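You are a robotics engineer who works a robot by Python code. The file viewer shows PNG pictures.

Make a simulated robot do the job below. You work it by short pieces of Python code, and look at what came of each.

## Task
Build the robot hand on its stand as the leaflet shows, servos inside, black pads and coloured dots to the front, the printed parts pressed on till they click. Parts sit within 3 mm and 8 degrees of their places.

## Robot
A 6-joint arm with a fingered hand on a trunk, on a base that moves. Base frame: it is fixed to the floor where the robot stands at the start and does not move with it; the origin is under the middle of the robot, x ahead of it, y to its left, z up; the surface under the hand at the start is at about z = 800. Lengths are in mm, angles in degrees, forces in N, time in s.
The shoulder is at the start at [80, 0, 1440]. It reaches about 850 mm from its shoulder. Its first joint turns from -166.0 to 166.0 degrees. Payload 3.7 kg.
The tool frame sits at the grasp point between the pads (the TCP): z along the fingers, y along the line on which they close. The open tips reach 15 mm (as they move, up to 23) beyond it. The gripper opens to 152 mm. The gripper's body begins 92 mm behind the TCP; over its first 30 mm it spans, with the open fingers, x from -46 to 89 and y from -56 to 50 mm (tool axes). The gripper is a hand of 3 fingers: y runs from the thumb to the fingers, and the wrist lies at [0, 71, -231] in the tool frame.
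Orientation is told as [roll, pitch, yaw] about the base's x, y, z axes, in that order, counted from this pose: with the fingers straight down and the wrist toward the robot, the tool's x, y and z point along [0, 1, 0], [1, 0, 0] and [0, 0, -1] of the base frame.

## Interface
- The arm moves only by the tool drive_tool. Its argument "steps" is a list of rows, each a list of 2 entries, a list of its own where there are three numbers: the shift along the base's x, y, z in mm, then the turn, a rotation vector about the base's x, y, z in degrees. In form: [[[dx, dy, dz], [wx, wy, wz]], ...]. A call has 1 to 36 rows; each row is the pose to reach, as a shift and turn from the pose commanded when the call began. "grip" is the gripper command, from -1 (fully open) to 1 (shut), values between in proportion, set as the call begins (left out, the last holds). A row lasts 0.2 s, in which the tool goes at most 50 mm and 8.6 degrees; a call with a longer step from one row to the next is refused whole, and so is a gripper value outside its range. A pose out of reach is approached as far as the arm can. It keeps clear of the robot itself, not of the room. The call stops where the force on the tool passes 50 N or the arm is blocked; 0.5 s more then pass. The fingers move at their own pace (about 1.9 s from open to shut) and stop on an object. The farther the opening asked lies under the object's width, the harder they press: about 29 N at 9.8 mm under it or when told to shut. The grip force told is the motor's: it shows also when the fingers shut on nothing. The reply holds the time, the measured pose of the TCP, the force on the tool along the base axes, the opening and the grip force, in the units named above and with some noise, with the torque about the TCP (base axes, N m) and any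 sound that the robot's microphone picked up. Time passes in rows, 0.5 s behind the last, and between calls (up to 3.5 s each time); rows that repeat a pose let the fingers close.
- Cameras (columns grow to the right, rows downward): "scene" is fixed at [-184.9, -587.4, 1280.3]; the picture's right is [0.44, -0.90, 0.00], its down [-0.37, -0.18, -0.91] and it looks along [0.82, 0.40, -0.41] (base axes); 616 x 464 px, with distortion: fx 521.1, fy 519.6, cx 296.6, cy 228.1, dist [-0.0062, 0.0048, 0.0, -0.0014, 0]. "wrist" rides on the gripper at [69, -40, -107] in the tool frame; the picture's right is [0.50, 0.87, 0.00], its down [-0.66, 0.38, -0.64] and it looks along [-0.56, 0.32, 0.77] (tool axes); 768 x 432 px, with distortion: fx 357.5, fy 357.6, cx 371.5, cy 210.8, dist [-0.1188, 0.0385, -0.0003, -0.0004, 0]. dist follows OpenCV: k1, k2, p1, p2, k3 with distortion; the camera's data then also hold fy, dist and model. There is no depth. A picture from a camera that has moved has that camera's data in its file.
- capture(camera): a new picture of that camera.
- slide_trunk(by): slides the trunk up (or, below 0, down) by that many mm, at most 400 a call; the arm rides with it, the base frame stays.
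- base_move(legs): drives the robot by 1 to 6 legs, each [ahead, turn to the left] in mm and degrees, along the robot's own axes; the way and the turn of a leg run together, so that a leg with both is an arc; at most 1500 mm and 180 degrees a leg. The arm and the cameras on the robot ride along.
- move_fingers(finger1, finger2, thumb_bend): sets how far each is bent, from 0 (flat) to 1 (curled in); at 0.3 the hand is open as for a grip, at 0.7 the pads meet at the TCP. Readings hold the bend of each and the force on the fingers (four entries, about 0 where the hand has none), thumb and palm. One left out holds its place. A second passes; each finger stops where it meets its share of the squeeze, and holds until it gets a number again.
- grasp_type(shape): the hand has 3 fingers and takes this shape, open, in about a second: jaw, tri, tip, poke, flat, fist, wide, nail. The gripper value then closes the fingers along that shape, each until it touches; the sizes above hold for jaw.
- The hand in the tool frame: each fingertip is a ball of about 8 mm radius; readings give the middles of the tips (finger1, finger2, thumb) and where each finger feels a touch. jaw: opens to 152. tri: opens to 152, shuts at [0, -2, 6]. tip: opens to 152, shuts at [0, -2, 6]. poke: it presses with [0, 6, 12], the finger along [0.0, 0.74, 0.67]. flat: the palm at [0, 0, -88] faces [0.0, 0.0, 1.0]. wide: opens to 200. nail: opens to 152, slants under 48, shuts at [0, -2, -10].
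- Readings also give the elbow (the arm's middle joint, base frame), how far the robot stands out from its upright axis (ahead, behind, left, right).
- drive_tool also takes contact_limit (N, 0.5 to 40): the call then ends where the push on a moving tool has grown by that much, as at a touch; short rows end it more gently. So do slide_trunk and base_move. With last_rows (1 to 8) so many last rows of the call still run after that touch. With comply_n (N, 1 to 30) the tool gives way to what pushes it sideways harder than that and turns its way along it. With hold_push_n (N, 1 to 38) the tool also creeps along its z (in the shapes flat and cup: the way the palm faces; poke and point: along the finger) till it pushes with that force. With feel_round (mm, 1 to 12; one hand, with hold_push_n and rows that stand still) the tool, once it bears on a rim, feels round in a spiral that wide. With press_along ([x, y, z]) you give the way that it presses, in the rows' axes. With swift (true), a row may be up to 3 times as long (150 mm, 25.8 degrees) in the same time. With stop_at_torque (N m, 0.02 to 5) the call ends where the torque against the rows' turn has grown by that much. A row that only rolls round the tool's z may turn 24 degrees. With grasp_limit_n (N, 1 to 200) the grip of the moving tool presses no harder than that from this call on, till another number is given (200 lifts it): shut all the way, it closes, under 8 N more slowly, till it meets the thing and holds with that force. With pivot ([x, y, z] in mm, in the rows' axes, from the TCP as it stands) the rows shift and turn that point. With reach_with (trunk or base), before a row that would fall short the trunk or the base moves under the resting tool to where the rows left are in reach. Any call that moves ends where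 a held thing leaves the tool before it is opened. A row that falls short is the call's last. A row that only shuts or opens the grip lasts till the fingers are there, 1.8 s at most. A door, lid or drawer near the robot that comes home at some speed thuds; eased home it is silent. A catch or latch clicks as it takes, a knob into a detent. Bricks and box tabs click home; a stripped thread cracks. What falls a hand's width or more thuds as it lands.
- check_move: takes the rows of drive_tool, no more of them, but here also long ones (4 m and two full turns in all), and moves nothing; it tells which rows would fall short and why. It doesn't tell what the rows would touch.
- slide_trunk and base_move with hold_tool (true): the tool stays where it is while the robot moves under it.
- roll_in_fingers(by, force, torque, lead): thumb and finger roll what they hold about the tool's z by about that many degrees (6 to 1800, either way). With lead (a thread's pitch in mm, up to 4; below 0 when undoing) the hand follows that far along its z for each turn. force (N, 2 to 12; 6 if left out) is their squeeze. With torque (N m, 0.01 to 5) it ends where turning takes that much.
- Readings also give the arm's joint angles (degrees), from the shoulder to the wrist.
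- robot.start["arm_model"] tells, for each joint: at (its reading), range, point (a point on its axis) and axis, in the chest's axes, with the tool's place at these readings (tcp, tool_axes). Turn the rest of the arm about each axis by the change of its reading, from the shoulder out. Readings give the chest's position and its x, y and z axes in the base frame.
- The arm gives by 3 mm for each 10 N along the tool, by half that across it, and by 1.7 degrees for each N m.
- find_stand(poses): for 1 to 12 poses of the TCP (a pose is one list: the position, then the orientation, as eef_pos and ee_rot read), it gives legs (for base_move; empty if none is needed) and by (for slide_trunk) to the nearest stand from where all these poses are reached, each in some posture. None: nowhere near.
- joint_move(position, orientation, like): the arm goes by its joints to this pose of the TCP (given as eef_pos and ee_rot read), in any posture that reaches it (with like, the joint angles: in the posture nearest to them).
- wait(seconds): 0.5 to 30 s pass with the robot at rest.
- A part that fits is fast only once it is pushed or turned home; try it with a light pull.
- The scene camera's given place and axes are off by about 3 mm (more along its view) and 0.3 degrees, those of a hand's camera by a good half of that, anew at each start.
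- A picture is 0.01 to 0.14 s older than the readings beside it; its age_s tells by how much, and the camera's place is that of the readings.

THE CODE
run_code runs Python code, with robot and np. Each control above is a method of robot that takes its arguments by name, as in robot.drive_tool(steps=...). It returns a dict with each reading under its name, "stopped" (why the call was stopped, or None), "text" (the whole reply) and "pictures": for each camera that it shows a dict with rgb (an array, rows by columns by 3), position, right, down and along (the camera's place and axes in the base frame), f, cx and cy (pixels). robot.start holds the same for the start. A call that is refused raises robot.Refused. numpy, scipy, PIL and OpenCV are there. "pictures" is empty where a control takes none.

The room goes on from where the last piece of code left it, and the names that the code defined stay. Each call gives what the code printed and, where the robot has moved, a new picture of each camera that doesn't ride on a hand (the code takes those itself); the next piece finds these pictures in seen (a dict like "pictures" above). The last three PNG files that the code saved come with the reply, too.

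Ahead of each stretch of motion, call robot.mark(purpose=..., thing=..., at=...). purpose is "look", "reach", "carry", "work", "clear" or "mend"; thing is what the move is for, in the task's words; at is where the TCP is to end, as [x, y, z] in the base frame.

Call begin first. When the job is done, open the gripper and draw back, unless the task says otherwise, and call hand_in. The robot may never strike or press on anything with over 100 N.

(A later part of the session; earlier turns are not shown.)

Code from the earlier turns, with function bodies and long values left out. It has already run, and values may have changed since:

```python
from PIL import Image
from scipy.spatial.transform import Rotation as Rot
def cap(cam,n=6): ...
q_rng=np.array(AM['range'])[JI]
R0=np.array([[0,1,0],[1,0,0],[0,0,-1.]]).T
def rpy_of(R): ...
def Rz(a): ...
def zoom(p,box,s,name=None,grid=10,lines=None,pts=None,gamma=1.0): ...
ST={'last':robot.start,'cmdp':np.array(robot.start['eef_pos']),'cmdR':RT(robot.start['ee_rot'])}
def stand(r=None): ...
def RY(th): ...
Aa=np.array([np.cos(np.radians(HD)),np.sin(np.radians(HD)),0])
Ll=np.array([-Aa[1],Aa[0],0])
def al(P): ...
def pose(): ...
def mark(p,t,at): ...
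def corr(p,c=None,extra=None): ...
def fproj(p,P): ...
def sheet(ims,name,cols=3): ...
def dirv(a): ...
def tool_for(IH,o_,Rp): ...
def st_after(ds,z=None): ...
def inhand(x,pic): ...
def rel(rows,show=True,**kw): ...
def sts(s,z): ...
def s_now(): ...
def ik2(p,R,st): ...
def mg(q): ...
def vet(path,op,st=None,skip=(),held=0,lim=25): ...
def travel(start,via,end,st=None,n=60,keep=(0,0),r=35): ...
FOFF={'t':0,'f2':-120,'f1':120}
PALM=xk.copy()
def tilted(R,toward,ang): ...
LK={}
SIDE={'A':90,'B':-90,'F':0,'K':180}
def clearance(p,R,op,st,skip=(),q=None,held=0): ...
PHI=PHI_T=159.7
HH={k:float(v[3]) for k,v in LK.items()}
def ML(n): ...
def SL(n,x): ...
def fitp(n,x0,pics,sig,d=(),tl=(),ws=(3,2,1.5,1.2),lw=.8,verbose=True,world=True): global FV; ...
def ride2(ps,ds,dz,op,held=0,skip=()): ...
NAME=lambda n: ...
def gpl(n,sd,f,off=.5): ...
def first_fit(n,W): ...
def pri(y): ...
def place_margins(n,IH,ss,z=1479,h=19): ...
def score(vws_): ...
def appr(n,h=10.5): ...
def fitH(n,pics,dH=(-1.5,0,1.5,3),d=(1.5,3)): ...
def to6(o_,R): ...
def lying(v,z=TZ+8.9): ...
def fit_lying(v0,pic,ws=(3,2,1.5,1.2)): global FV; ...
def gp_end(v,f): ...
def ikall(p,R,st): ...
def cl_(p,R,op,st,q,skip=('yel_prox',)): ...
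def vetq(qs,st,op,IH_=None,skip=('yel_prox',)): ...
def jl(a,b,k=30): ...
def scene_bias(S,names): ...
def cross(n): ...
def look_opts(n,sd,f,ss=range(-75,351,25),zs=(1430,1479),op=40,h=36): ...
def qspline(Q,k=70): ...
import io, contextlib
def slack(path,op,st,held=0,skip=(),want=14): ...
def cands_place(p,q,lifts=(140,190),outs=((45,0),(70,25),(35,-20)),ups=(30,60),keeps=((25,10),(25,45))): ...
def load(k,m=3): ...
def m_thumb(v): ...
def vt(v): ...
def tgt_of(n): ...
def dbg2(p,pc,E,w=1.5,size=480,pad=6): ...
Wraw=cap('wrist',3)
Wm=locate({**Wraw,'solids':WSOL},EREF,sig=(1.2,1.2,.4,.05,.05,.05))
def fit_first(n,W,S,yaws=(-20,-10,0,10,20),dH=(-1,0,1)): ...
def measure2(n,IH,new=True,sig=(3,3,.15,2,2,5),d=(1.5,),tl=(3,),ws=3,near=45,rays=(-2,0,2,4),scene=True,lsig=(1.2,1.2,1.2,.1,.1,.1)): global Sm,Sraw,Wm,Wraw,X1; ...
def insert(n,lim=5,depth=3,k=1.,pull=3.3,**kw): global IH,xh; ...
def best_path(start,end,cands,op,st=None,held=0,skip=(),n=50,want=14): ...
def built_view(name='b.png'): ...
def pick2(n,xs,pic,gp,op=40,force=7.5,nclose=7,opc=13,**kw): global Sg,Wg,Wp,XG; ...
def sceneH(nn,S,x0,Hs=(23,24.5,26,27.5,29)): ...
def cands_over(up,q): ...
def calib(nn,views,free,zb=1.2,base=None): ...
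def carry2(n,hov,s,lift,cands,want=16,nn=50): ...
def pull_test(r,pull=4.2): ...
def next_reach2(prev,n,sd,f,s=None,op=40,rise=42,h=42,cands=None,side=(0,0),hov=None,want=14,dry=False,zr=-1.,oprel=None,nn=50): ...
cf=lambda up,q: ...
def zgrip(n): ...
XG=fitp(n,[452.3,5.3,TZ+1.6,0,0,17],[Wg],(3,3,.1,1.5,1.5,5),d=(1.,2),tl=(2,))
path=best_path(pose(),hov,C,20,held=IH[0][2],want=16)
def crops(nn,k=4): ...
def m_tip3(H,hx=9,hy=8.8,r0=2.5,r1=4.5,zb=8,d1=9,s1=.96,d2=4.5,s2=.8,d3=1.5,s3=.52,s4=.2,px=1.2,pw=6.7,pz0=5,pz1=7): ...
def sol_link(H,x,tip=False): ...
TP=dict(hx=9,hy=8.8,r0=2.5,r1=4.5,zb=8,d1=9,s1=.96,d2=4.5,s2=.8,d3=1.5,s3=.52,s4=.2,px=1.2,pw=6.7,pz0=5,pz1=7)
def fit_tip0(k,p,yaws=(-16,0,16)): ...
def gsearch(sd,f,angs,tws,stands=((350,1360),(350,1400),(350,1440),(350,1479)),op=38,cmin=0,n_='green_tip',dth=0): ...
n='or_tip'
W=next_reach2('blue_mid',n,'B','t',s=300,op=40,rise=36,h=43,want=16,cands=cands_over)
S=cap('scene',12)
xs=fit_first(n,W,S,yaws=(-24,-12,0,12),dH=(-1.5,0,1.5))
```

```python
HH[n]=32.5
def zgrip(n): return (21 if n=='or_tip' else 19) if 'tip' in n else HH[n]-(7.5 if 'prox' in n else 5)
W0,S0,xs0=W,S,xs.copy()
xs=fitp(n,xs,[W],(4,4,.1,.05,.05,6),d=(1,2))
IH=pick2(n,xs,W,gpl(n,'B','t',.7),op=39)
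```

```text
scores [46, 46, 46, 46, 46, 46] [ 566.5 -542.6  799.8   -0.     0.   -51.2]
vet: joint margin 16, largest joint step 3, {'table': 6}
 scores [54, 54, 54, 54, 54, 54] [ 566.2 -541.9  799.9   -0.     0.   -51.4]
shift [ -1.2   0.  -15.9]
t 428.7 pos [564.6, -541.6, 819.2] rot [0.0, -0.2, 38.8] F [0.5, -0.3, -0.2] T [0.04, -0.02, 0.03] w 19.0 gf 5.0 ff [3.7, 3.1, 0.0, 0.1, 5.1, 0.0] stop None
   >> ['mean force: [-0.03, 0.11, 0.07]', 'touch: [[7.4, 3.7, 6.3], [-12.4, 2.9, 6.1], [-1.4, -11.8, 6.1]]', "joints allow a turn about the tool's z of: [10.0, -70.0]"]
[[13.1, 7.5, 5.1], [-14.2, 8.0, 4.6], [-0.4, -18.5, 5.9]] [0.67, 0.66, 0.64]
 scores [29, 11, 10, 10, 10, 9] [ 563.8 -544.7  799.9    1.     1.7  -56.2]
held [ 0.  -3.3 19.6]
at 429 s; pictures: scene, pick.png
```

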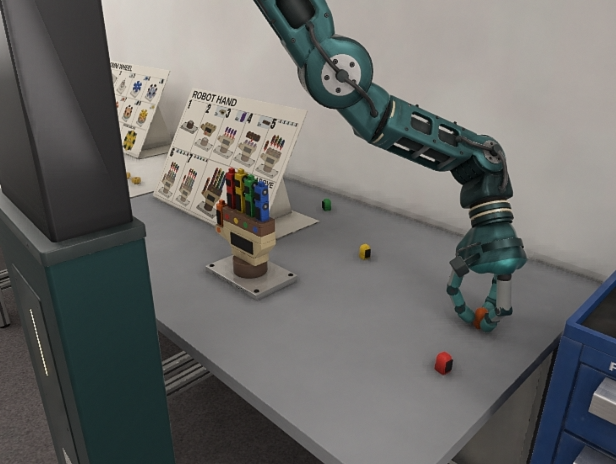

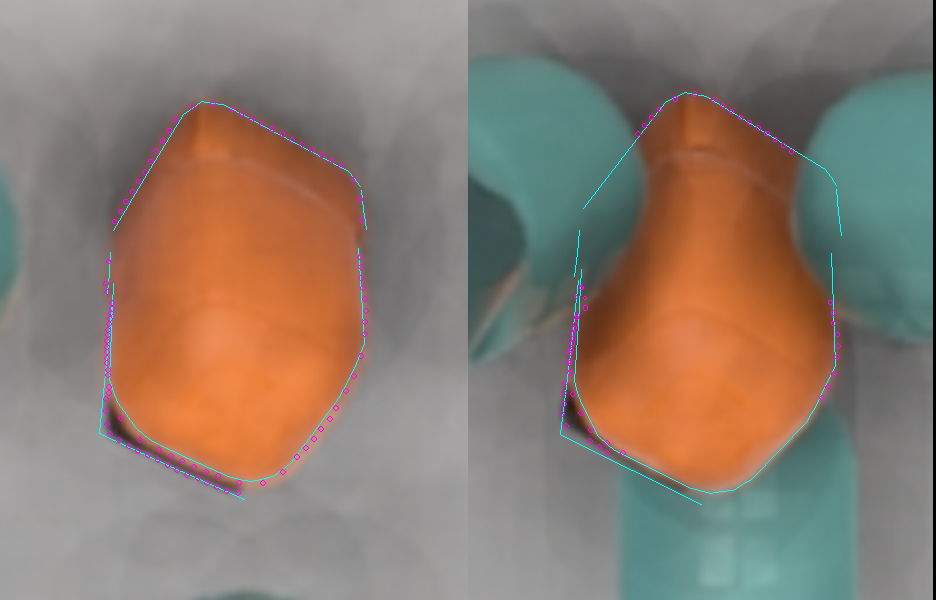

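```python
xp=np.array([566.2,-541.9,799.8,0,0,-51.3]); Wp_or=Wp; Wg_or=Wg
y=calib(n,[(W0,xs0),(Wp,xp),(S0,np.array([563.3,-542,799.8,0,0,-51]))],['hx','hy','r0','r1','s1','s2','s3','px','pw','pz1','pz0'],base=TP)
u=fproj(corr(Wp),(xp[:3]+[0,0,16])[None])[0]; a=zoom(Wp,(int(u[0]-42),int(u[1]-55),int(u[0]+42),int(u[1]+55)),8,None,grid=0,gamma=.8)
g=Wp['f32'][int(u[1]-55):int(u[1]+55),int(u[0]-42):int(u[0]+42),0]; from scipy.ndimage import gaussian_filter
hp=g-gaussian_filter(g,3); b=Image.fromarray(np.clip(128+hp*14,0,255).astype(np.uint8)).resize((672,880),Image.BICUBIC).convert('RGB')
sheet([a,b],'b.png',2)
```

```text
fit [(72, 0.11), (90, 0.13), (29, 0.12)]
{'hx': np.float64(9.03), 'hy': np.float64(8.92), 'r0': np.float64(3.02), 'r1': np.float64(4.57), 's1': np.float64(0.97), 's2': np.float64(0.83), 's3': np.float64(0.46), 'px': np.float64(1.1), 'pw': np.float64(6.42), 'pz1': np.float64(7.15), 'pz0': np.float64(5.0), 'H': np.float64(32.45)} [[ 566.  -542.4  -51.4]
 [ 565.5 -541.7  -51. ]
 [ 564.  -542.1  -51.5]]
at 429 s; pictures: a.png, b.png
```

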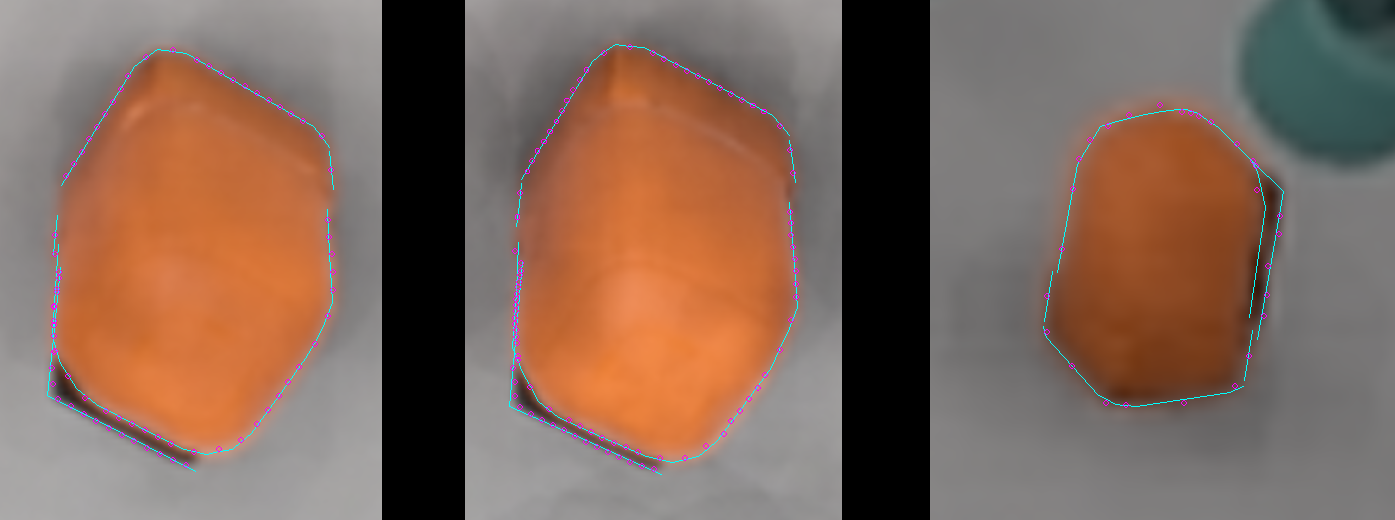

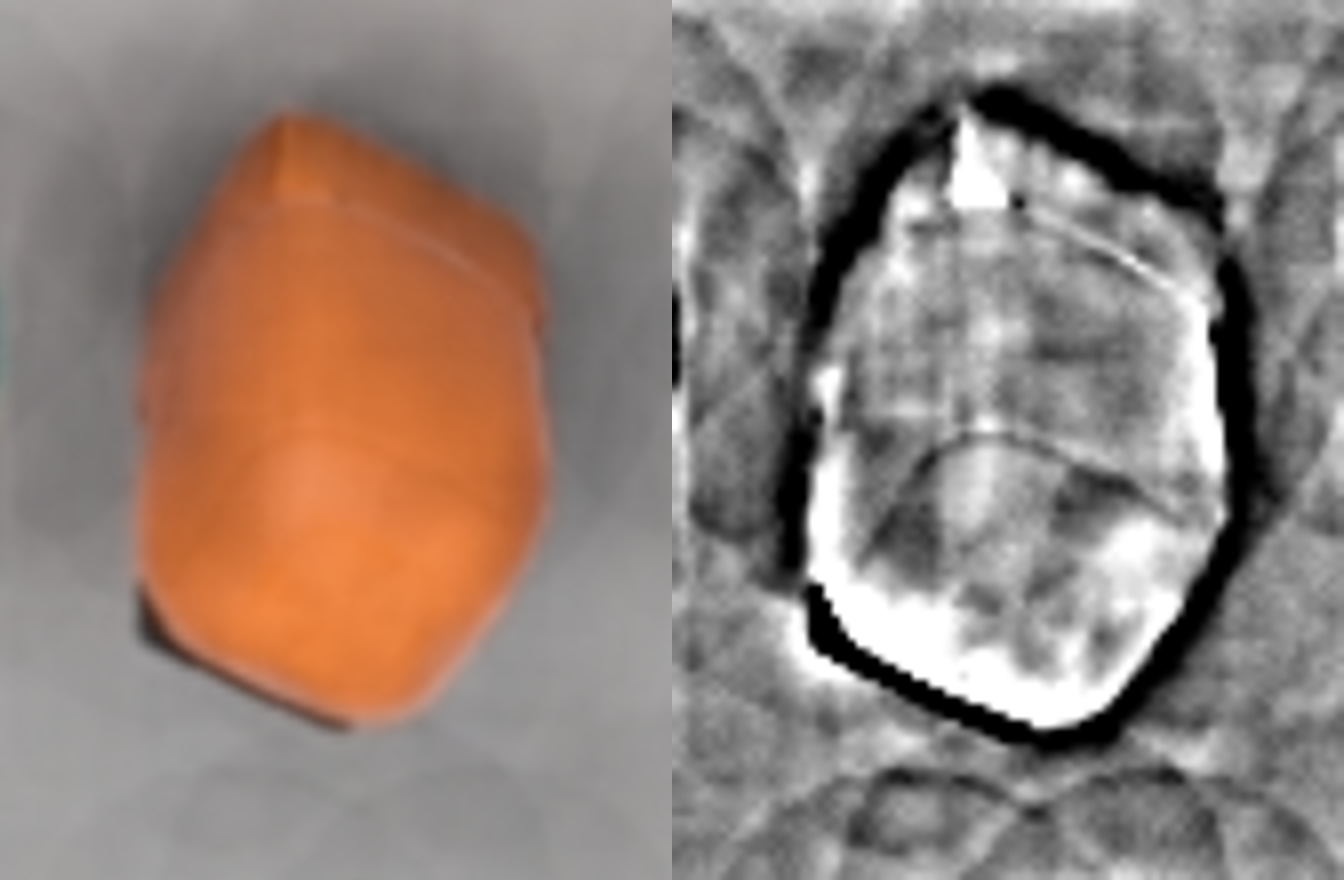

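```python
TP.update(hx=9.0,hy=8.9,r0=3.0,r1=4.6,s1=.97,s2=.83,s3=.47,px=1.1,pw=6.4,pz1=7.15)
xh=fitp(n,XG,[Wg],(4,4,.1,4,4,8),d=(1.,),tl=(2,4)); IH=inhand(xh,Wg); print(IH[0]); dbg2(*FV[0],size=600,pad=20).save('a.png')
hov=place_margins(n,IH,(100,125,150,175,190,200),h=18)
look_opts('yel_tip','B','f2',ss=range(170,216,5),zs=(1460,1479))
```

```text
scores [38, 38, 38, 38, 38, 38] [ 563.9 -544.8  799.9    0.7    0.3  -57.6]
[-0.1 -3.2 19.6]
now s 296 [575.3 -61.5 961.1] [  -0.6    0.1 -103.9]
100 [18, 15, 11] [-15.4   8.9  93.7  40.3 -96.5 103. ]
125 [18, 15, 11] [-16.6   4.9  98.9  40.2 -96.7 104.6]
150 [19, 15, 11] [-17.9   0.9 103.7  40.  -96.4 106.1]
175 [15, 16, 12] [-19.5  -3.  108.1  39.8 -95.8 107.6]
190 [13, 13, 12] [-20.6  -5.3 110.5  39.6 -95.2 108.4]
200 [11, 12, 12] [-21.4  -6.9 112.   39.4 -94.7 109. ]
yel_tip B f2 25 -50
            170     175     180     185     190     195     200     205     210     215   
1460 pick   15/99  18/99  21/99  23/99  26/99  28/99  30/98b  32/96b  34/95b  33/93b
1460 place   5       5       5       4       4       4       3       3       2       2    
1479 pick     .      3/99   8/99  12/99  16/99  19/99  21/99  24/99  26/99  28/99
1479 place   9       9       9       8       8       8       7       6       6       5
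at 429 s; pictures: a.png
```

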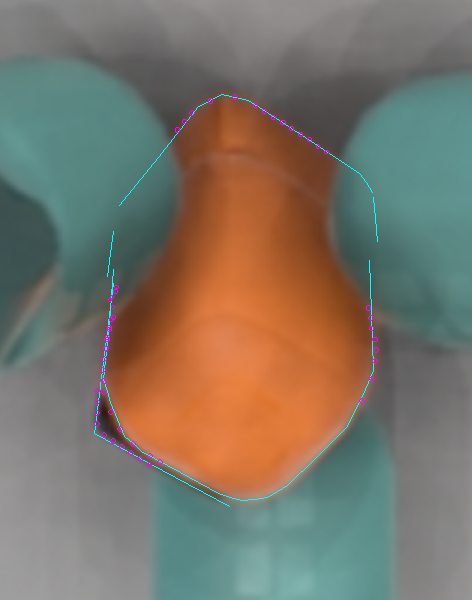

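```python
RT=dirv(PHI+90); FR=dirv(PHI)
hov=tool_for(IH,tgt_of(n)+[0,0,18]-RT*4,Rz(PHI))
print(al(pose()[0][None]),al(hov[0][None]),al(np.array([[*PALM[:2],0]])))
def c_or(p,q):
    C=[]
    for a1,l1,z1 in((0,-170,40),(-60,-150,20),(-90,-150,0),(50,-170,50),(0,-150,90)):
        for a2,l2,z2 in((0,-40,110),(-80,-20,50),(-95,0,30),(0,-10,100),(-50,-10,80)):
            C.append(([p+[0,0,45]+(q-p)*[.08,.08,0],q+Aa*a1+Ll*l1+[0,0,z1],q+Aa*a2+Ll*l2+[0,0,z2],q+[0,0,32]+Ll*6+Aa*a2*.15],(0,30)))
    return C
p,R=pose(); ds=187-s_now(); up=(p+[0,0,32],R); print(ride2(up,ds,0,20,held=IH[0][2]))
st2=st_after(ds); p2=up[0]+dirv(stand()[2])*ds
path=best_path((p2,R),hov,c_or(p2,hov[0]),20,st=st2,held=IH[0][2],want=18); vet(path,20,st=st2,held=IH[0][2])
```

```text
[[ 713.6 -320.8  819.2]] [[562.7 139.1 961.1]] [[561.2  61.2   0. ]]
ride {'table': 30, 'red_tip': 10}
9.787700832882347
Traceback (most recent call last):
  File "code219", line 12, in <module>
    path=best_path((p2,R),hov,c_or(p2,hov[0]),20,st=st2,held=IH[0][2],want=18); vet(path,20,st=st2,held=IH[0][2])
  File "code184", line 4, in best_path
    with contextlib.redirect_stdout(io.StringIO()): path=travel(start,via,end,st=st,keep=keep,n=n,r=45)
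                                                         ~~~~~~^^^^^^^^^^^^^^^^^^^^^^^^^^^^^^^^^^^^^^^^
  File "code29", line 60, in travel
    Rb=[Rot.from_rotvec(np.radians(w0+(w1-w0)*x)).as_matrix()@RY(th0+dth*x) for x in t]
                                                              ~~^^^^^^^^^^^
  File "code7", line 9, in RY
    def RY(th): return RT([0,0,th+180])   # vertical tool, thumb toward azimuth th
                       ~~^^^^^^^^^^^^^^
TypeError: 'numpy.ndarray' object is not callable
at 429 s; pictures: none, as the robot has not moved
```

```python
def RT(rpy): return Rot.from_euler('xyz',rpy,degrees=True).as_matrix()@R0
print(R0, np.abs(RT(rpy_of(pose()[1]))-pose()[1]).max())
PRIGHT=dirv(PHI+90); PFRONT=dirv(PHI)
up=(p+[0,0,42],R); print(ride2(up,ds,0,20,held=IH[0][2])); p2=up[0]+dirv(stand()[2])*ds
path=best_path((p2,R),hov,c_or(p2,hov[0]),20,st=st2,held=IH[0][2],want=18); vet(path,20,st=st2,held=IH[0][2])
```

```text
[[ 0.  1.  0.]
 [ 1.  0.  0.]
 [ 0.  0. -1.]] 5.204170427930421e-18
ride {'red_tip': 20}
19.560843810319618
best (np.float64(-32.8), -2, 8, ('built', 26, 16), 21) [array([ 474., -463.,  906.]), array([ 442., -169.,  961.]), array([487., -26., 991.]), array([565., -47., 993.])] (0, 30) ok: 0 of 25
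Traceback (most recent call last):
  File "code221", line 5, in <module>
    path=best_path((p2,R),hov,c_or(p2,hov[0]),20,st=st2,held=IH[0][2],want=18); vet(path,20,st=st2,held=IH[0][2])
  File "code184", line 9, in best_path
    assert out[0][0]<500; return out[0][1]
           ^^^^^^^^^^^^^
AssertionError
at 429 s; pictures: none, as the robot has not moved
```

```python
print(q_rng)
def c_or(p,q):
    C=[]
    for a1,l1,z1 in((150,-230,-60),(130,-180,-40),(100,-200,0)):
        for V in ([(130,-60,10),(60,15,40)],[(110,-40,40)],[(10,-90,110),(0,-20,100)]):
            for kp in (60,140,220):
                C.append(([p+[0,0,20]+(q-p)*[.1,.1,0],q+Aa*a1+Ll*l1+[0,0,z1]]+[q+Aa*a+Ll*l+[0,0,z] for a,l,z in V]+[q+[0,0,32]+Ll*6+Aa*V[-1][0]*.15],(0,kp)))
    return C
for via,keep in c_or(p2,hov[0]):
    with contextlib.redirect_stdout(io.StringIO()) as f_: path=travel((p2,R),via,hov,st=st2,keep=keep,n=50,r=45)
    print(np.round(al(np.array(via[1:-1]))).tolist(),keep,f_.getvalue().strip(),slack(path,20,st2,IH[0][2],(),18))
```

```text
[[-164.  164.]
 [ -66.  124.]
 [   2.  147.]
 [-164.  164.]
 [-115.   55.]
 [-172.  172.]]
[[713.0, -91.0, 901.0], [693.0, 79.0, 971.0], [623.0, 154.0, 1001.0]] (0, 60) turn -143 lean 32 (np.float64(6.762143618767382), np.float64(5.4777266035298275), np.float64(8.761043588786265), ('built', 46, 9))
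[[713.0, -91.0, 901.0], [693.0, 79.0, 971.0], [623.0, 154.0, 1001.0]] (0, 140) turn -143 lean 32 (np.float64(8.063527930896754), np.float64(5.4777266035298275), np.float64(9.425098162058418), ('built', 46, 9))
[[713.0, -91.0, 901.0], [693.0, 79.0, 971.0], [623.0, 154.0, 1001.0]] (0, 220) turn -143 lean 28 (np.float64(7.142398637661202), np.float64(5.4777266035298275), np.float64(10.192525410224931), ('built', 46, 9))
[[713.0, -91.0, 901.0], [673.0, 99.0, 1001.0]] (0, 60) turn -143 lean 36 (np.float64(6.854996881922773), np.float64(-1.608702296549918), np.float64(9.110417383089782), ('built', 44, 7))
[[713.0, -91.0, 901.0], [673.0, 99.0, 1001.0]] (0, 140) turn -143 lean 32 (np.float64(6.5625833015463115), np.float64(-1.608702296549918), np.float64(10.171492141323654), ('built', 44, 7))
[[713.0, -91.0, 901.0], [673.0, 99.0, 1001.0]] (0, 220) turn -143 lean 28 (np.float64(6.064909184759699), np.float64(-1.608702296549918), np.float64(9.859077347576658), ('built', 44, 7))
[[713.0, -91.0, 901.0], [573.0, 49.0, 1071.0], [563.0, 119.0, 1061.0]] (0, 60) turn -143 lean 44 (np.float64(-24.30034837052571), np.float64(-17.476733783266397), np.float64(11.466744697138182), ('built', 21, 1))
[[713.0, -91.0, 901.0], [573.0, 49.0, 1071.0], [563.0, 119.0, 1061.0]] (0, 140) turn -143 lean 40 (np.float64(-13.309761567884266), np.float64(-14.40228248582958), np.float64(14.676761066758516), ('built', 26, 4))
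[[713.0, -91.0, 901.0], [573.0, 49.0, 1071.0], [563.0, 119.0, 1061.0]] (0, 220) turn -143 lean 36 (np.float64(-11.120405747986752), np.float64(0.6533469364370461), np.float64(30.357645694565463), ('built', 26, 19))
[[693.0, -41.0, 921.0], [693.0, 79.0, 971.0], [623.0, 154.0, 1001.0]] (0, 60) turn -143 lean 36 (np.float64(8.929234795653457), np.float64(-21.80813218075099), np.float64(8.747927241669288), ('built', 19, -4))
[[693.0, -41.0, 921.0], [693.0, 79.0, 971.0], [623.0, 154.0, 1001.0]] (0, 140) turn -143 lean 32 (np.float64(7.381987833733575), np.float64(-12.117179440729007), np.float64(9.61447816531097), ('built', 18, 6))
[[693.0, -41.0, 921.0], [693.0, 79.0, 971.0], [623.0, 154.0, 1001.0]] (0, 220) turn -143 lean 32 (np.float64(7.454828901738125), np.float64(-0.77927801012126), np.float64(10.823690830987431), ('built', 16, 17))
[[693.0, -41.0, 921.0], [673.0, 99.0, 1001.0]] (0, 60) turn -143 lean 36 (np.float64(7.077320933875555), np.float64(-19.33954984826895), np.float64(9.115225590194939), ('built', 19, -1))
[[693.0, -41.0, 921.0], [673.0, 99.0, 1001.0]] (0, 140) turn -143 lean 32 (np.float64(6.104584278503324), np.float64(-9.68060420372262), np.float64(9.820835100317822), ('built', 18, 8))
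[[693.0, -41.0, 921.0], [673.0, 99.0, 1001.0]] (0, 220) turn -143 lean 32 (np.float64(6.227426926220389), np.float64(-1.557102128432728), np.float64(11.31296827202965), ('built', 44, 7))
[[693.0, -41.0, 921.0], [573.0, 49.0, 1071.0], [563.0, 119.0, 1061.0]] (0, 60) turn -143 lean 40 (np.float64(-22.03775581238162), np.float64(-27.855038356457207), np.float64(11.57621701695281), ('built', 18, -10))
[[693.0, -41.0, 921.0], [573.0, 49.0, 1071.0], [563.0, 119.0, 1061.0]] (0, 140) turn -143 lean 40 (np.float64(-12.480368136720571), np.float64(-20.703520879436724), np.float64(14.31166049650983), ('built', 17, -3))
[[693.0, -41.0, 921.0], [573.0, 49.0, 1071.0], [563.0, 119.0, 1061.0]] (0, 220) turn -143 lean 32 (np.float64(-10.739893269544424), np.float64(-8.711475306235158), np.float64(26.651680661419334), ('built', 16, 9))
[[663.0, -61.0, 961.0], [693.0, 79.0, 971.0], [623.0, 154.0, 1001.0]] (0, 60) turn -143 lean 40 (np.float64(7.625138436369056), np.float64(-25.728039708232586), np.float64(9.201937995384867), ('built', 20, -8))
[[663.0, -61.0, 961.0], [693.0, 79.0, 971.0], [623.0, 154.0, 1001.0]] (0, 140) turn -143 lean 40 (np.float64(8.098438602234992), np.float64(-19.896224077999054), np.float64(10.997786916863674), ('built', 19, -2))
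[[663.0, -61.0, 961.0], [693.0, 79.0, 971.0], [623.0, 154.0, 1001.0]] (0, 220) turn -143 lean 40 (np.float64(6.463932044323414), np.float64(-9.945391320133762), np.float64(12.93274613977556), ('built', 17, 8))
[[663.0, -61.0, 961.0], [673.0, 99.0, 1001.0]] (0, 60) turn -143 lean 40 (np.float64(7.329526424289966), np.float64(-24.09652111103369), np.float64(9.914751758868078), ('built', 20, -6))
[[663.0, -61.0, 961.0], [673.0, 99.0, 1001.0]] (0, 140) turn -143 lean 40 (np.float64(6.076838248701691), np.float64(-17.584722899147412), np.float64(11.5105369585836), ('built', 19, 0))
[[663.0, -61.0, 961.0], [673.0, 99.0, 1001.0]] (0, 220) turn -143 lean 36 (np.float64(6.076838248701691), np.float64(-1.448071029906611), np.float64(12.089350647242071), ('built', 44, 7))
[[663.0, -61.0, 961.0], [573.0, 49.0, 1071.0], [563.0, 119.0, 1061.0]] (0, 60) turn -143 lean 44 (np.float64(-27.73357230133891), np.float64(-28.76967596501877), np.float64(11.461571756747205), ('built', 19, -11))
[[663.0, -61.0, 961.0], [573.0, 49.0, 1071.0], [563.0, 119.0, 1061.0]] (0, 140) turn -143 lean 44 (np.float64(-19.384254140096942), np.float64(-23.747453674155725), np.float64(18.965316551093053), ('built', 18, -6))
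[[663.0, -61.0, 961.0], [573.0, 49.0, 1071.0], [563.0, 119.0, 1061.0]] (0, 220) turn -143 lean 40 (np.float64(-11.550896536917605), np.float64(-13.086040824185115), np.float64(18.965316551093053), ('built', 17, 5))
at 429 s; pictures: none, as the robot has not moved
```

```python
carry2(n,hov,187,42,lambda p,q:c_or(p,q)[:3],want=18)
xh,IH=measure2(n,IH,near=35,tl=(2,4),scene=True)
```

```text
ride {'red_tip': 20}
best (np.float64(6.8), 5, 9, ('built', 46, 9), 23) [array([ 476., -454.,  881.]), array([ 641., -325.,  901.]), array([ 679., -158.,  971.]), array([ 638.,  -64., 1001.]), array([587., -55., 993.])] (0, 60) ok: 3 of 3
t 430.0 pos [566.9, -541.9, 863.6] rot [0.0, -0.2, 38.8] F [-0.7, 0.3, 0.4] T [0.01, -0.01, 0.0] w 19.6 gf 5.2 ff [3.3, 3.0, 0.1, 0.1, 5.0, 0.1] stop None
   >> ['touch: [[7.6, 4.2, 5.2], [-11.2, 2.3, 5.9], [-1.4, -12.1, 5.6]]', "joints allow a turn about the tool's z of: [50.0, -70.0]"]
t 431.8 pos [467.9, -500.3, 862.3] rot [0.0, 0.2, 38.6] F [0.0, -0.3, -0.6] T [0.04, 0.04, 0.0] w 19.9 gf 5.1 ff [3.1, 3.3, 0.0, 0.0, 5.4, 0.0] stop None
   >> ['touch: [[6.5, 3.7, 5.5], [-11.9, 2.3, 6.0], [-1.2, -12.6, 5.6]]']
stand [ 223.5  -86.4  -23.7 1479.6] [224.3, -80.7, -23.6] [480.0, 268.0, 304.0, 343.0]
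best (np.float64(6.7), 5, 9, ('built', 46, 9), 23) [array([ 479., -456.,  882.]), array([ 641., -325.,  901.]), array([ 679., -158.,  971.]), array([ 638.,  -64., 1001.]), array([587., -55., 993.])] (0, 60) ok: 3 of 3
vet: joint margin 7, largest joint step 9, {'built': 6}
t 438.1 pos [576.7, -56.4, 960.7] rot [-0.9, 0.1, -103.9] F [-0.2, 0.2, 0.0] T [0.0, 0.0, -0.01] w 18.7 gf 7.1 ff [4.1, 4.8, 0.0, 0.0, 6.9, 0.1] stop None
   >> ['touch: [[7.4, 4.0, 5.2], [-10.4, 2.7, 6.3], [-1.6, -10.9, 6.2]]', "joints allow a turn about the tool's z of: [50.0, -20.0]"]
fit [(604, 0.47)]
 cam shift [ 0.04  1.82 -1.56 -0.38  0.37  0.39]
 wrist only [575.5 -52.9 939.4  -0.3  -0.9 157.1] [-0.3  5.3 15.9]
 along ray [(1.0, 38, 9), (0.7, 40, 9), (0.5, 39, 9), (-3.2, 30, 5)]
 both       [575.7 -52.9 939.9  -0.5  -0.4 157.3]
 off target [-0.1  5.3 16.4] yaw -2.4 in hand [-0.  -2.9 19.1]
at 438 s; pictures: scene, fit.png
```

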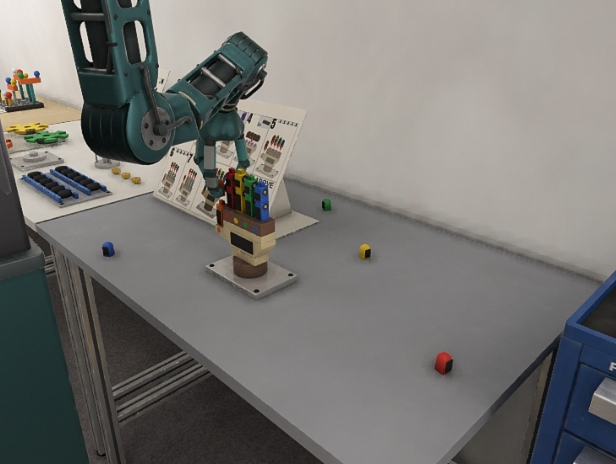

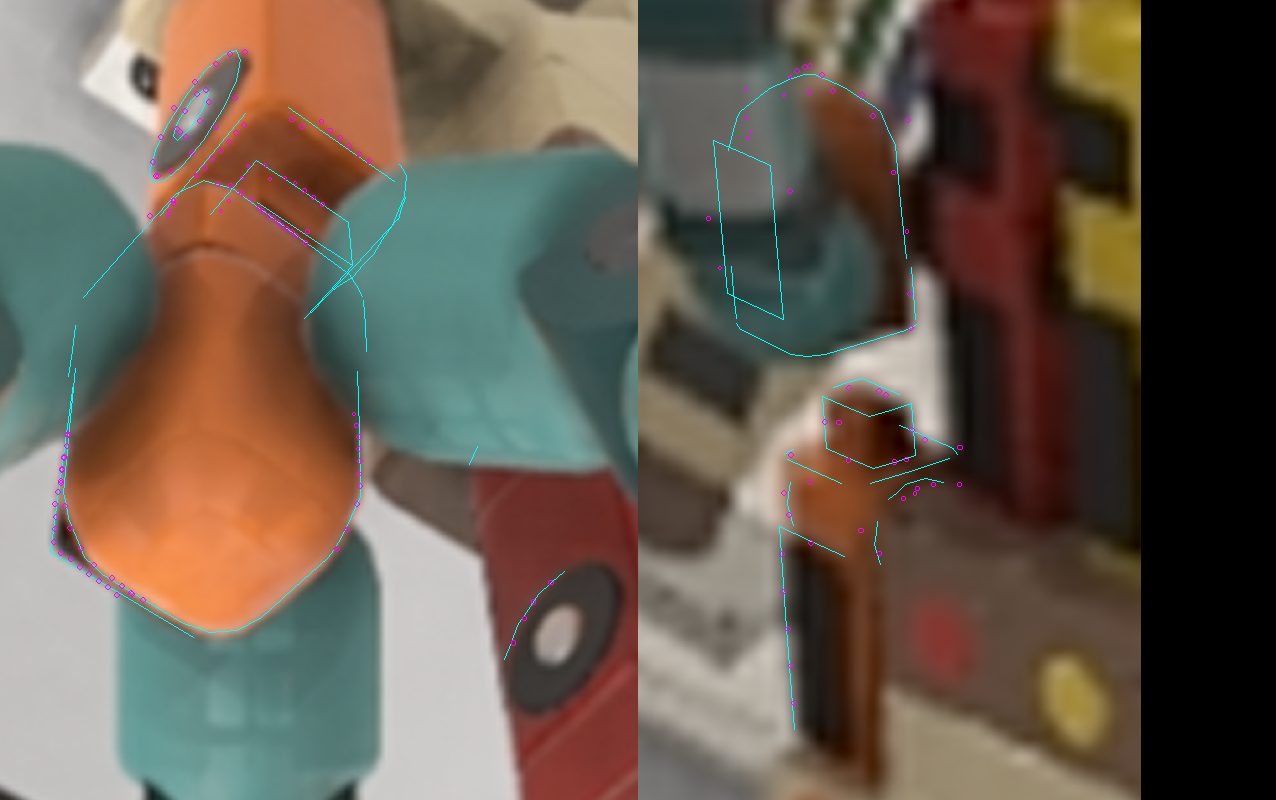

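```python
appr(n); xh,IH=measure2(n,IH,near=35,tl=(2,4),scene=True)
u=(384,200); sheet([zoom(Wg,(300,130,450,300),5,None,grid=0,gamma=.8),zoom(Wraw,(300,130,450,300),5,None,grid=0,gamma=.8)],'b.png',2)
```

```text
vet: joint margin 14, largest joint step 1, {'built': 2}
None [0.3, 0.8, -0.3]
fit [(692, 0.55)]
 cam shift [-0.09  1.76 -2.31 -0.26  0.35  0.09]
 wrist only [576.5 -58.7 935.1   1.2  -0.6 159.3] [ 0.7 -0.4 11.6]
 along ray [(0.8, 38, 6), (-0.1, 37, 9), (-0.2, 36, 8), (-0.3, 36, 8)]
 both       [576.4 -58.7 935.    1.3  -0.8 159.2]
 off target [ 0.6 -0.5 11.5] yaw -0.5 in hand [ 0.1 -3.3 19.1]
at 439 s; pictures: scene, fit.png, b.png
```

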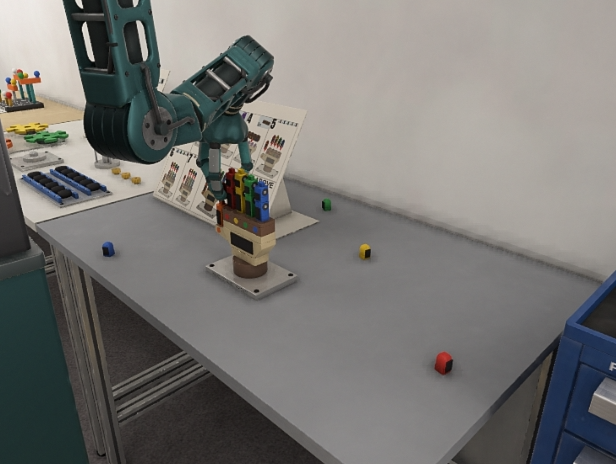

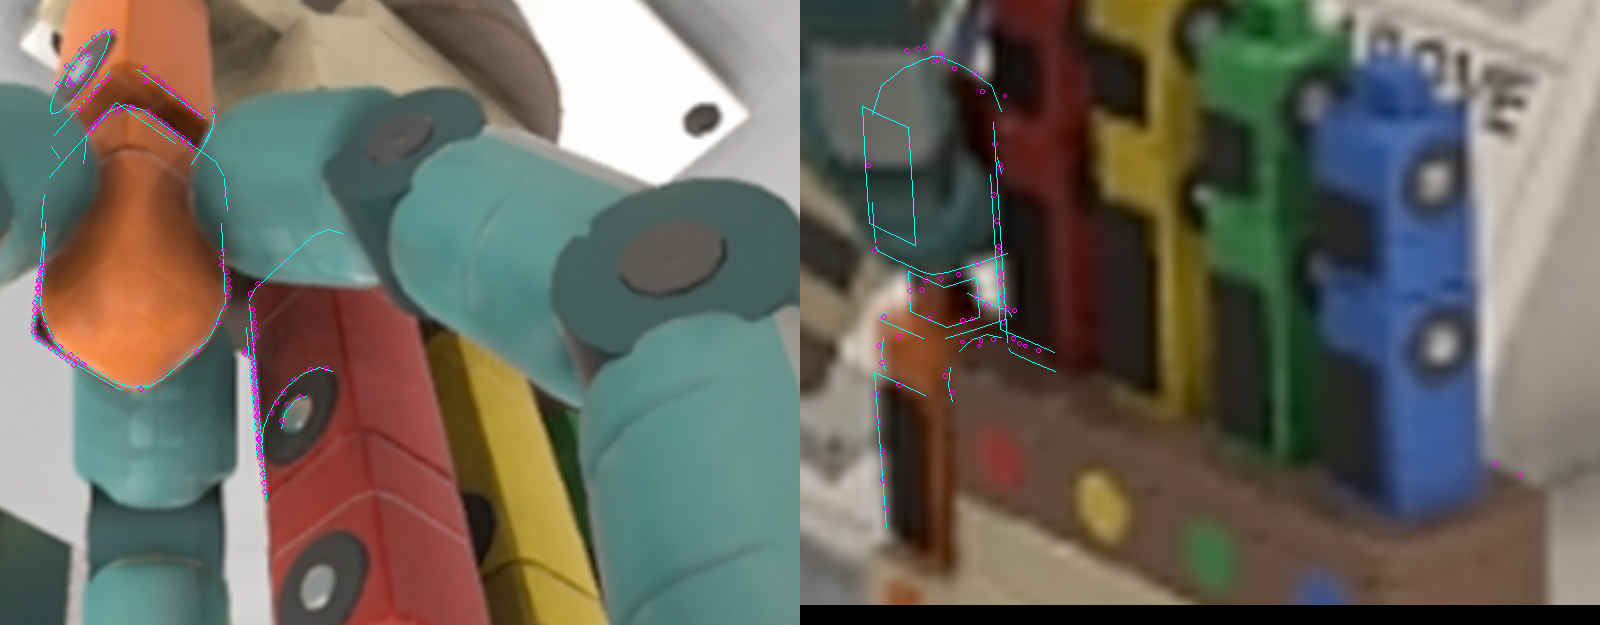

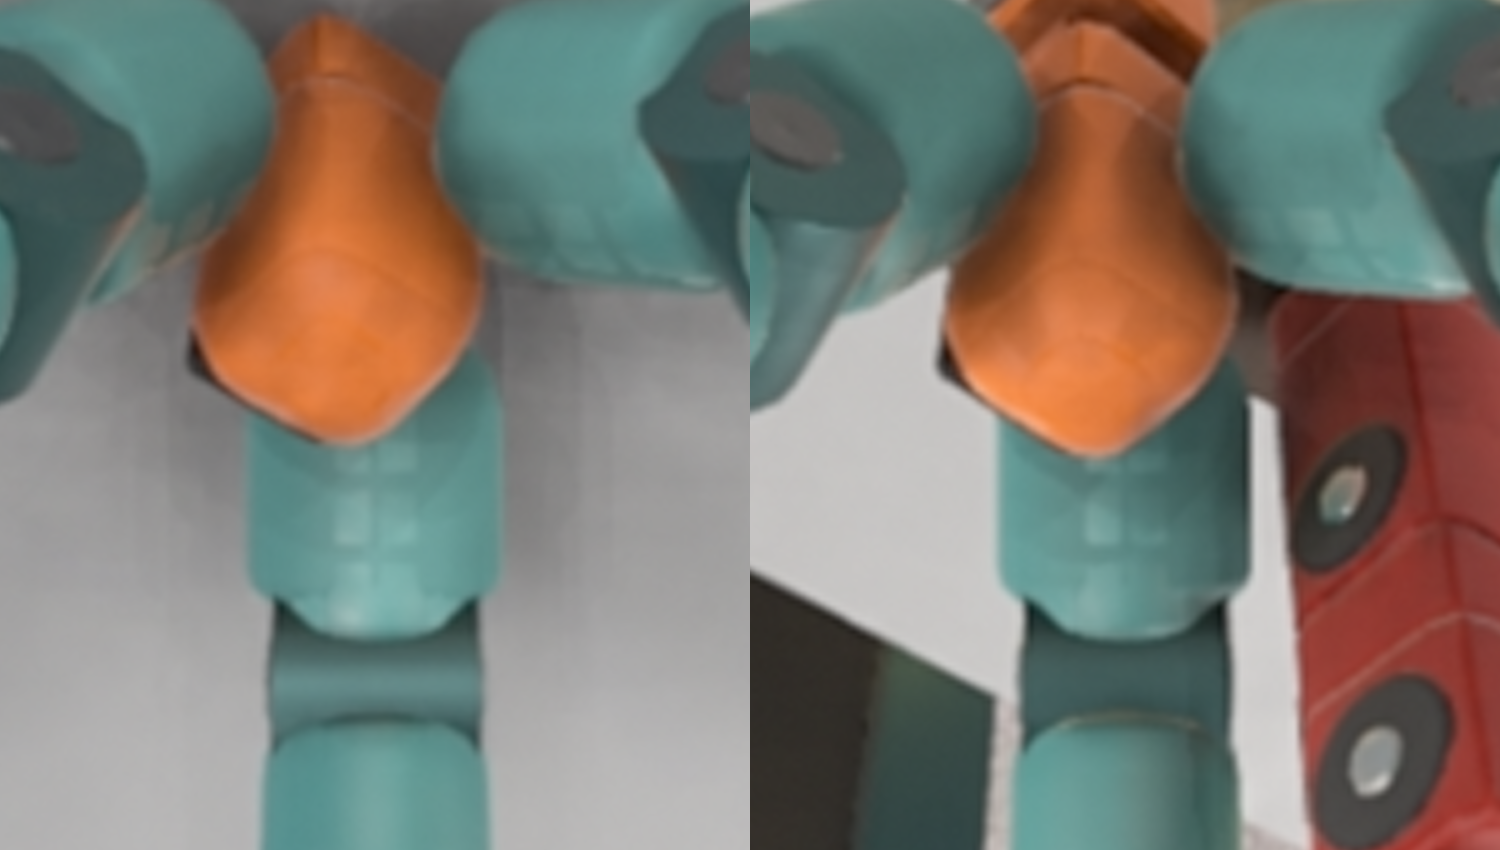

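```python
ok=insert(n,k=.75,near=35,pull=4.5); print(ok)
```

```text
t 441.6 pos [575.5, -62.9, 949.5] rot [-1.2, 0.8, -101.6] F [-0.5, 0.2, 1.1] T [0.02, 0.01, 0.01] w 19.4 gf 6.9 ff [4.1, 6.1, 0.1, 0.0, 7.7, 0.0] stop stopped in row 8: the force on the tool changed by as much as was asked; the commanded pose now lies on the row's line, as far along as the tool got
   >> ['touch: [[6.6, 4.8, 4.9], [-11.0, 3.5, 4.5], [-0.8, -10.8, 5.0]]', "joints allow a turn about the tool's z of: [60.0, -20.0]", "stopped in row 8: the force on the tool changed by as much as was asked; the commanded pose now lies on the row's line, as far along as the tool got"]
below rim by -5.4
fit [(667, 0.51)]
 cam shift [ 0.29  0.01 -2.25 -0.32  0.32  0.07]
 wrist only [575.9 -58.  929.2   0.7  -1.1 158.1] [0.1 0.2 5.7]
 along ray [(2.3, 41, 6), (-0.2, 37, 7), (-1.1, 39, 10), (-1.1, 39, 10)]
 both       [575.4 -58.1 928.1   1.3  -2.5 157.1]
 off target [-0.4  0.1  4.6] yaw -2.6 in hand [-0.4 -2.7 20.1]
False
at 442 s; pictures: scene, fit.png
```

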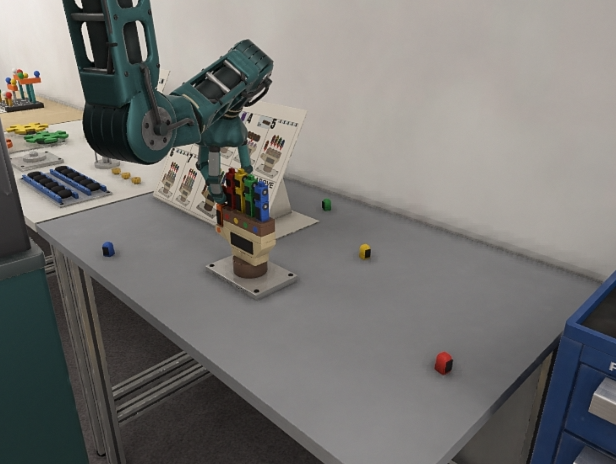

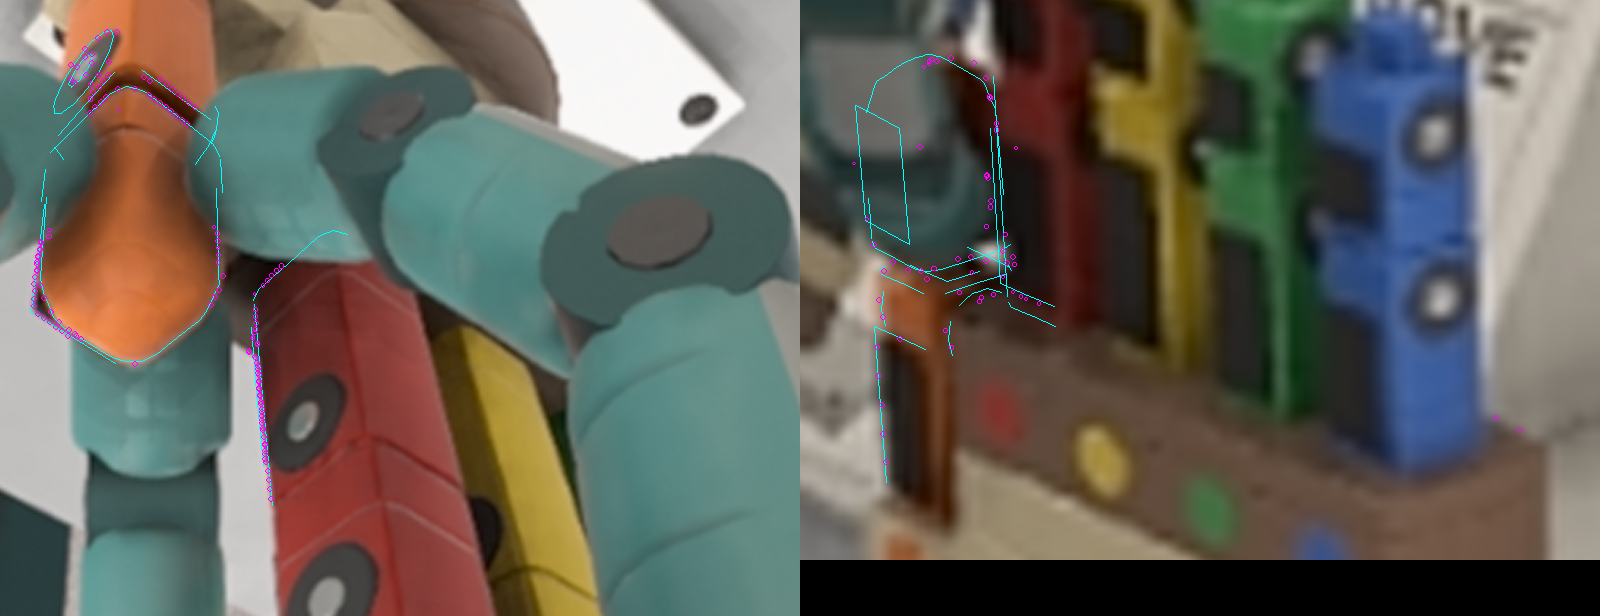

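```python
cpos=corr(Wm)['position']; v=X1[:3]-cpos; v/=np.linalg.norm(v); xr=X1[:3]+v*((tgt_of(n)[2]+7.2-X1[2])/v[2]); d_=(tgt_of(n)-xr)[:2]; print(v,xr,d_)
d_=d_*1.15/np.linalg.norm(d_)
mark('mend',NAME(n),pose()[0]+[*d_,-7]); z0=ST['last']['eef_pos'][2]
r=rel([[0,0,1.8],[*d_,1.8,0,0,1],[*d_,1.8,0,0,1]]+[[*d_,-z,0,0,1] for z in np.arange(0,10.6,1.5)],contact_limit=5); print(z0-r['eef_pos'][2])
if 'snap' in r['text']: mark('work',NAME(n),pose()[0]); print(pull_test(r,4.5))
xh,IH=measure2(n,IH,sig=(3,3,.7,2,2,5),near=35)
```

```text
[-0.5 -0.2 -0.8] [576.9 -57.7 930.7] [-1.  -0.5]
t 443.6 pos [575.3, -63.2, 948.5] rot [-1.1, 0.7, -100.7] F [2.0, 0.3, 0.0] T [-0.04, -0.01, -0.03] w 19.4 gf 7.1 ff [4.3, 5.8, 0.0, 0.0, 7.7, 0.0] stop stopped in row 7: the force on the tool changed by as much as was asked; the commanded pose now lies on the row's line, as far along as the tool got
   >> ['touch: [[6.2, 4.7, 4.4], [-10.5, 3.9, 5.9], [-1.2, -11.0, 5.0]]', "joints allow a turn about the tool's z of: [60.0, -20.0]", "stopped in row 7: the force on the tool changed by as much as was asked; the commanded pose now lies on the row's line, as far along as the tool got"]
1.0
fit [(690, 0.53)]
 cam shift [-0.11  1.59 -1.64 -0.42  0.45 -0.02]
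 wrist only [575.5 -58.  927.5   3.7  -2.6 157.3] [-0.3  0.2  4. ]
 along ray [(1.6, 37, 6), (0.1, 36, 11), (0.1, 36, 11), (-1.7, 37, 5)]
 both       [575.5 -57.9 927.5   3.8  -2.4 157.1]
 off target [-0.3  0.3  4. ] yaw -2.6 in hand [-0.4 -3.3 20.1]
at 444 s; pictures: scene, fit.png
```

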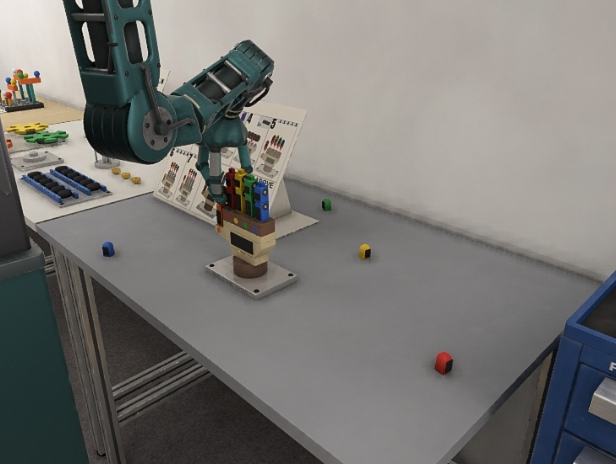

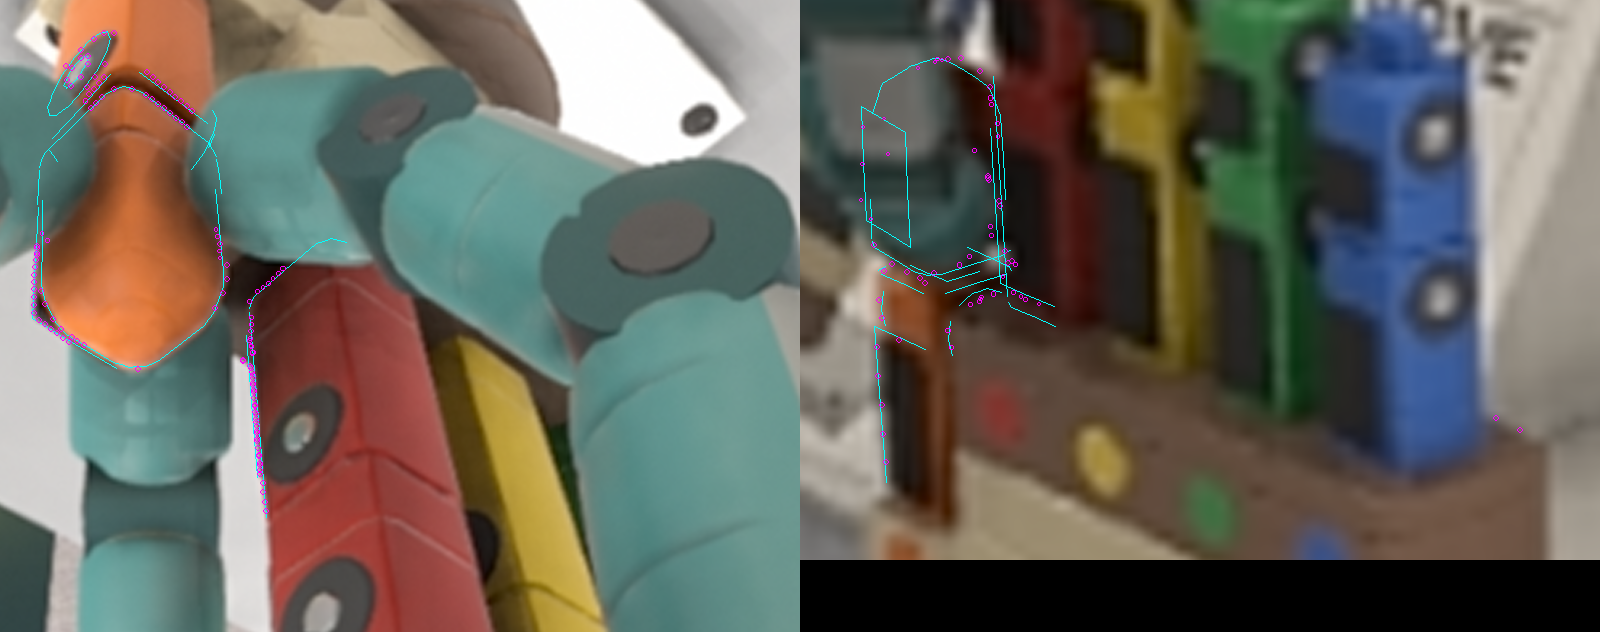

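```python
mark('work',NAME(n),pose()[0]+[0.6,0.2,-5.5]); z0=ST['last']['eef_pos'][2]; print(pose()[0])
d_=np.array([.6,.15])
r=rel([[*d_,-z] for z in np.arange(.5,9.6,1.3)],contact_limit=9); print(z0-r['eef_pos'][2])
if 'snap' in r['text']: print(pull_test(r,4.5))
xh,IH=measure2(n,IH,sig=(3,3,.7,2,2,5),near=35)
```

```text
[575.8 -61.5 947.6]
t 445.4 pos [576.4, -63.6, 946.1] rot [-1.2, 0.7, -100.6] F [0.2, 2.2, 0.5] T [0.06, -0.02, 0.01] w 19.3 gf 7.5 ff [3.4, 6.1, 0.0, 0.1, 8.0, 0.0] stop stopped in row 7: the force on the tool changed by as much as was asked; the commanded pose now lies on the row's line, as far along as the tool got
   >> ['touch: [[6.4, 5.2, 4.7], [-10.4, 2.9, 4.6], [0.0, -11.2, 6.1]]', "joints allow a turn about the tool's z of: [60.0, -20.0]", "stopped in row 7: the force on the tool changed by as much as was asked; the commanded pose now lies on the row's line, as far along as the tool got"]
2.3999999999999773
fit [(706, 0.53)]
 cam shift [ 0.08  1.55 -1.7  -0.36  0.34  0.07]
 wrist only [575.4 -58.  925.6   3.3  -2.9 156.6] [-0.4  0.2  2.1]
 along ray [(1.5, 34, 4), (0.3, 35, 7), (0.3, 35, 7), (-2.9, 33, 7)]
 both       [575.5 -58.  925.9   3.1  -2.4 156.9]
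 off target [-0.3  0.2  2.4] yaw -2.8 in hand [-0.4 -3.3 19.8]
at 445 s; pictures: scene, fit.png
```

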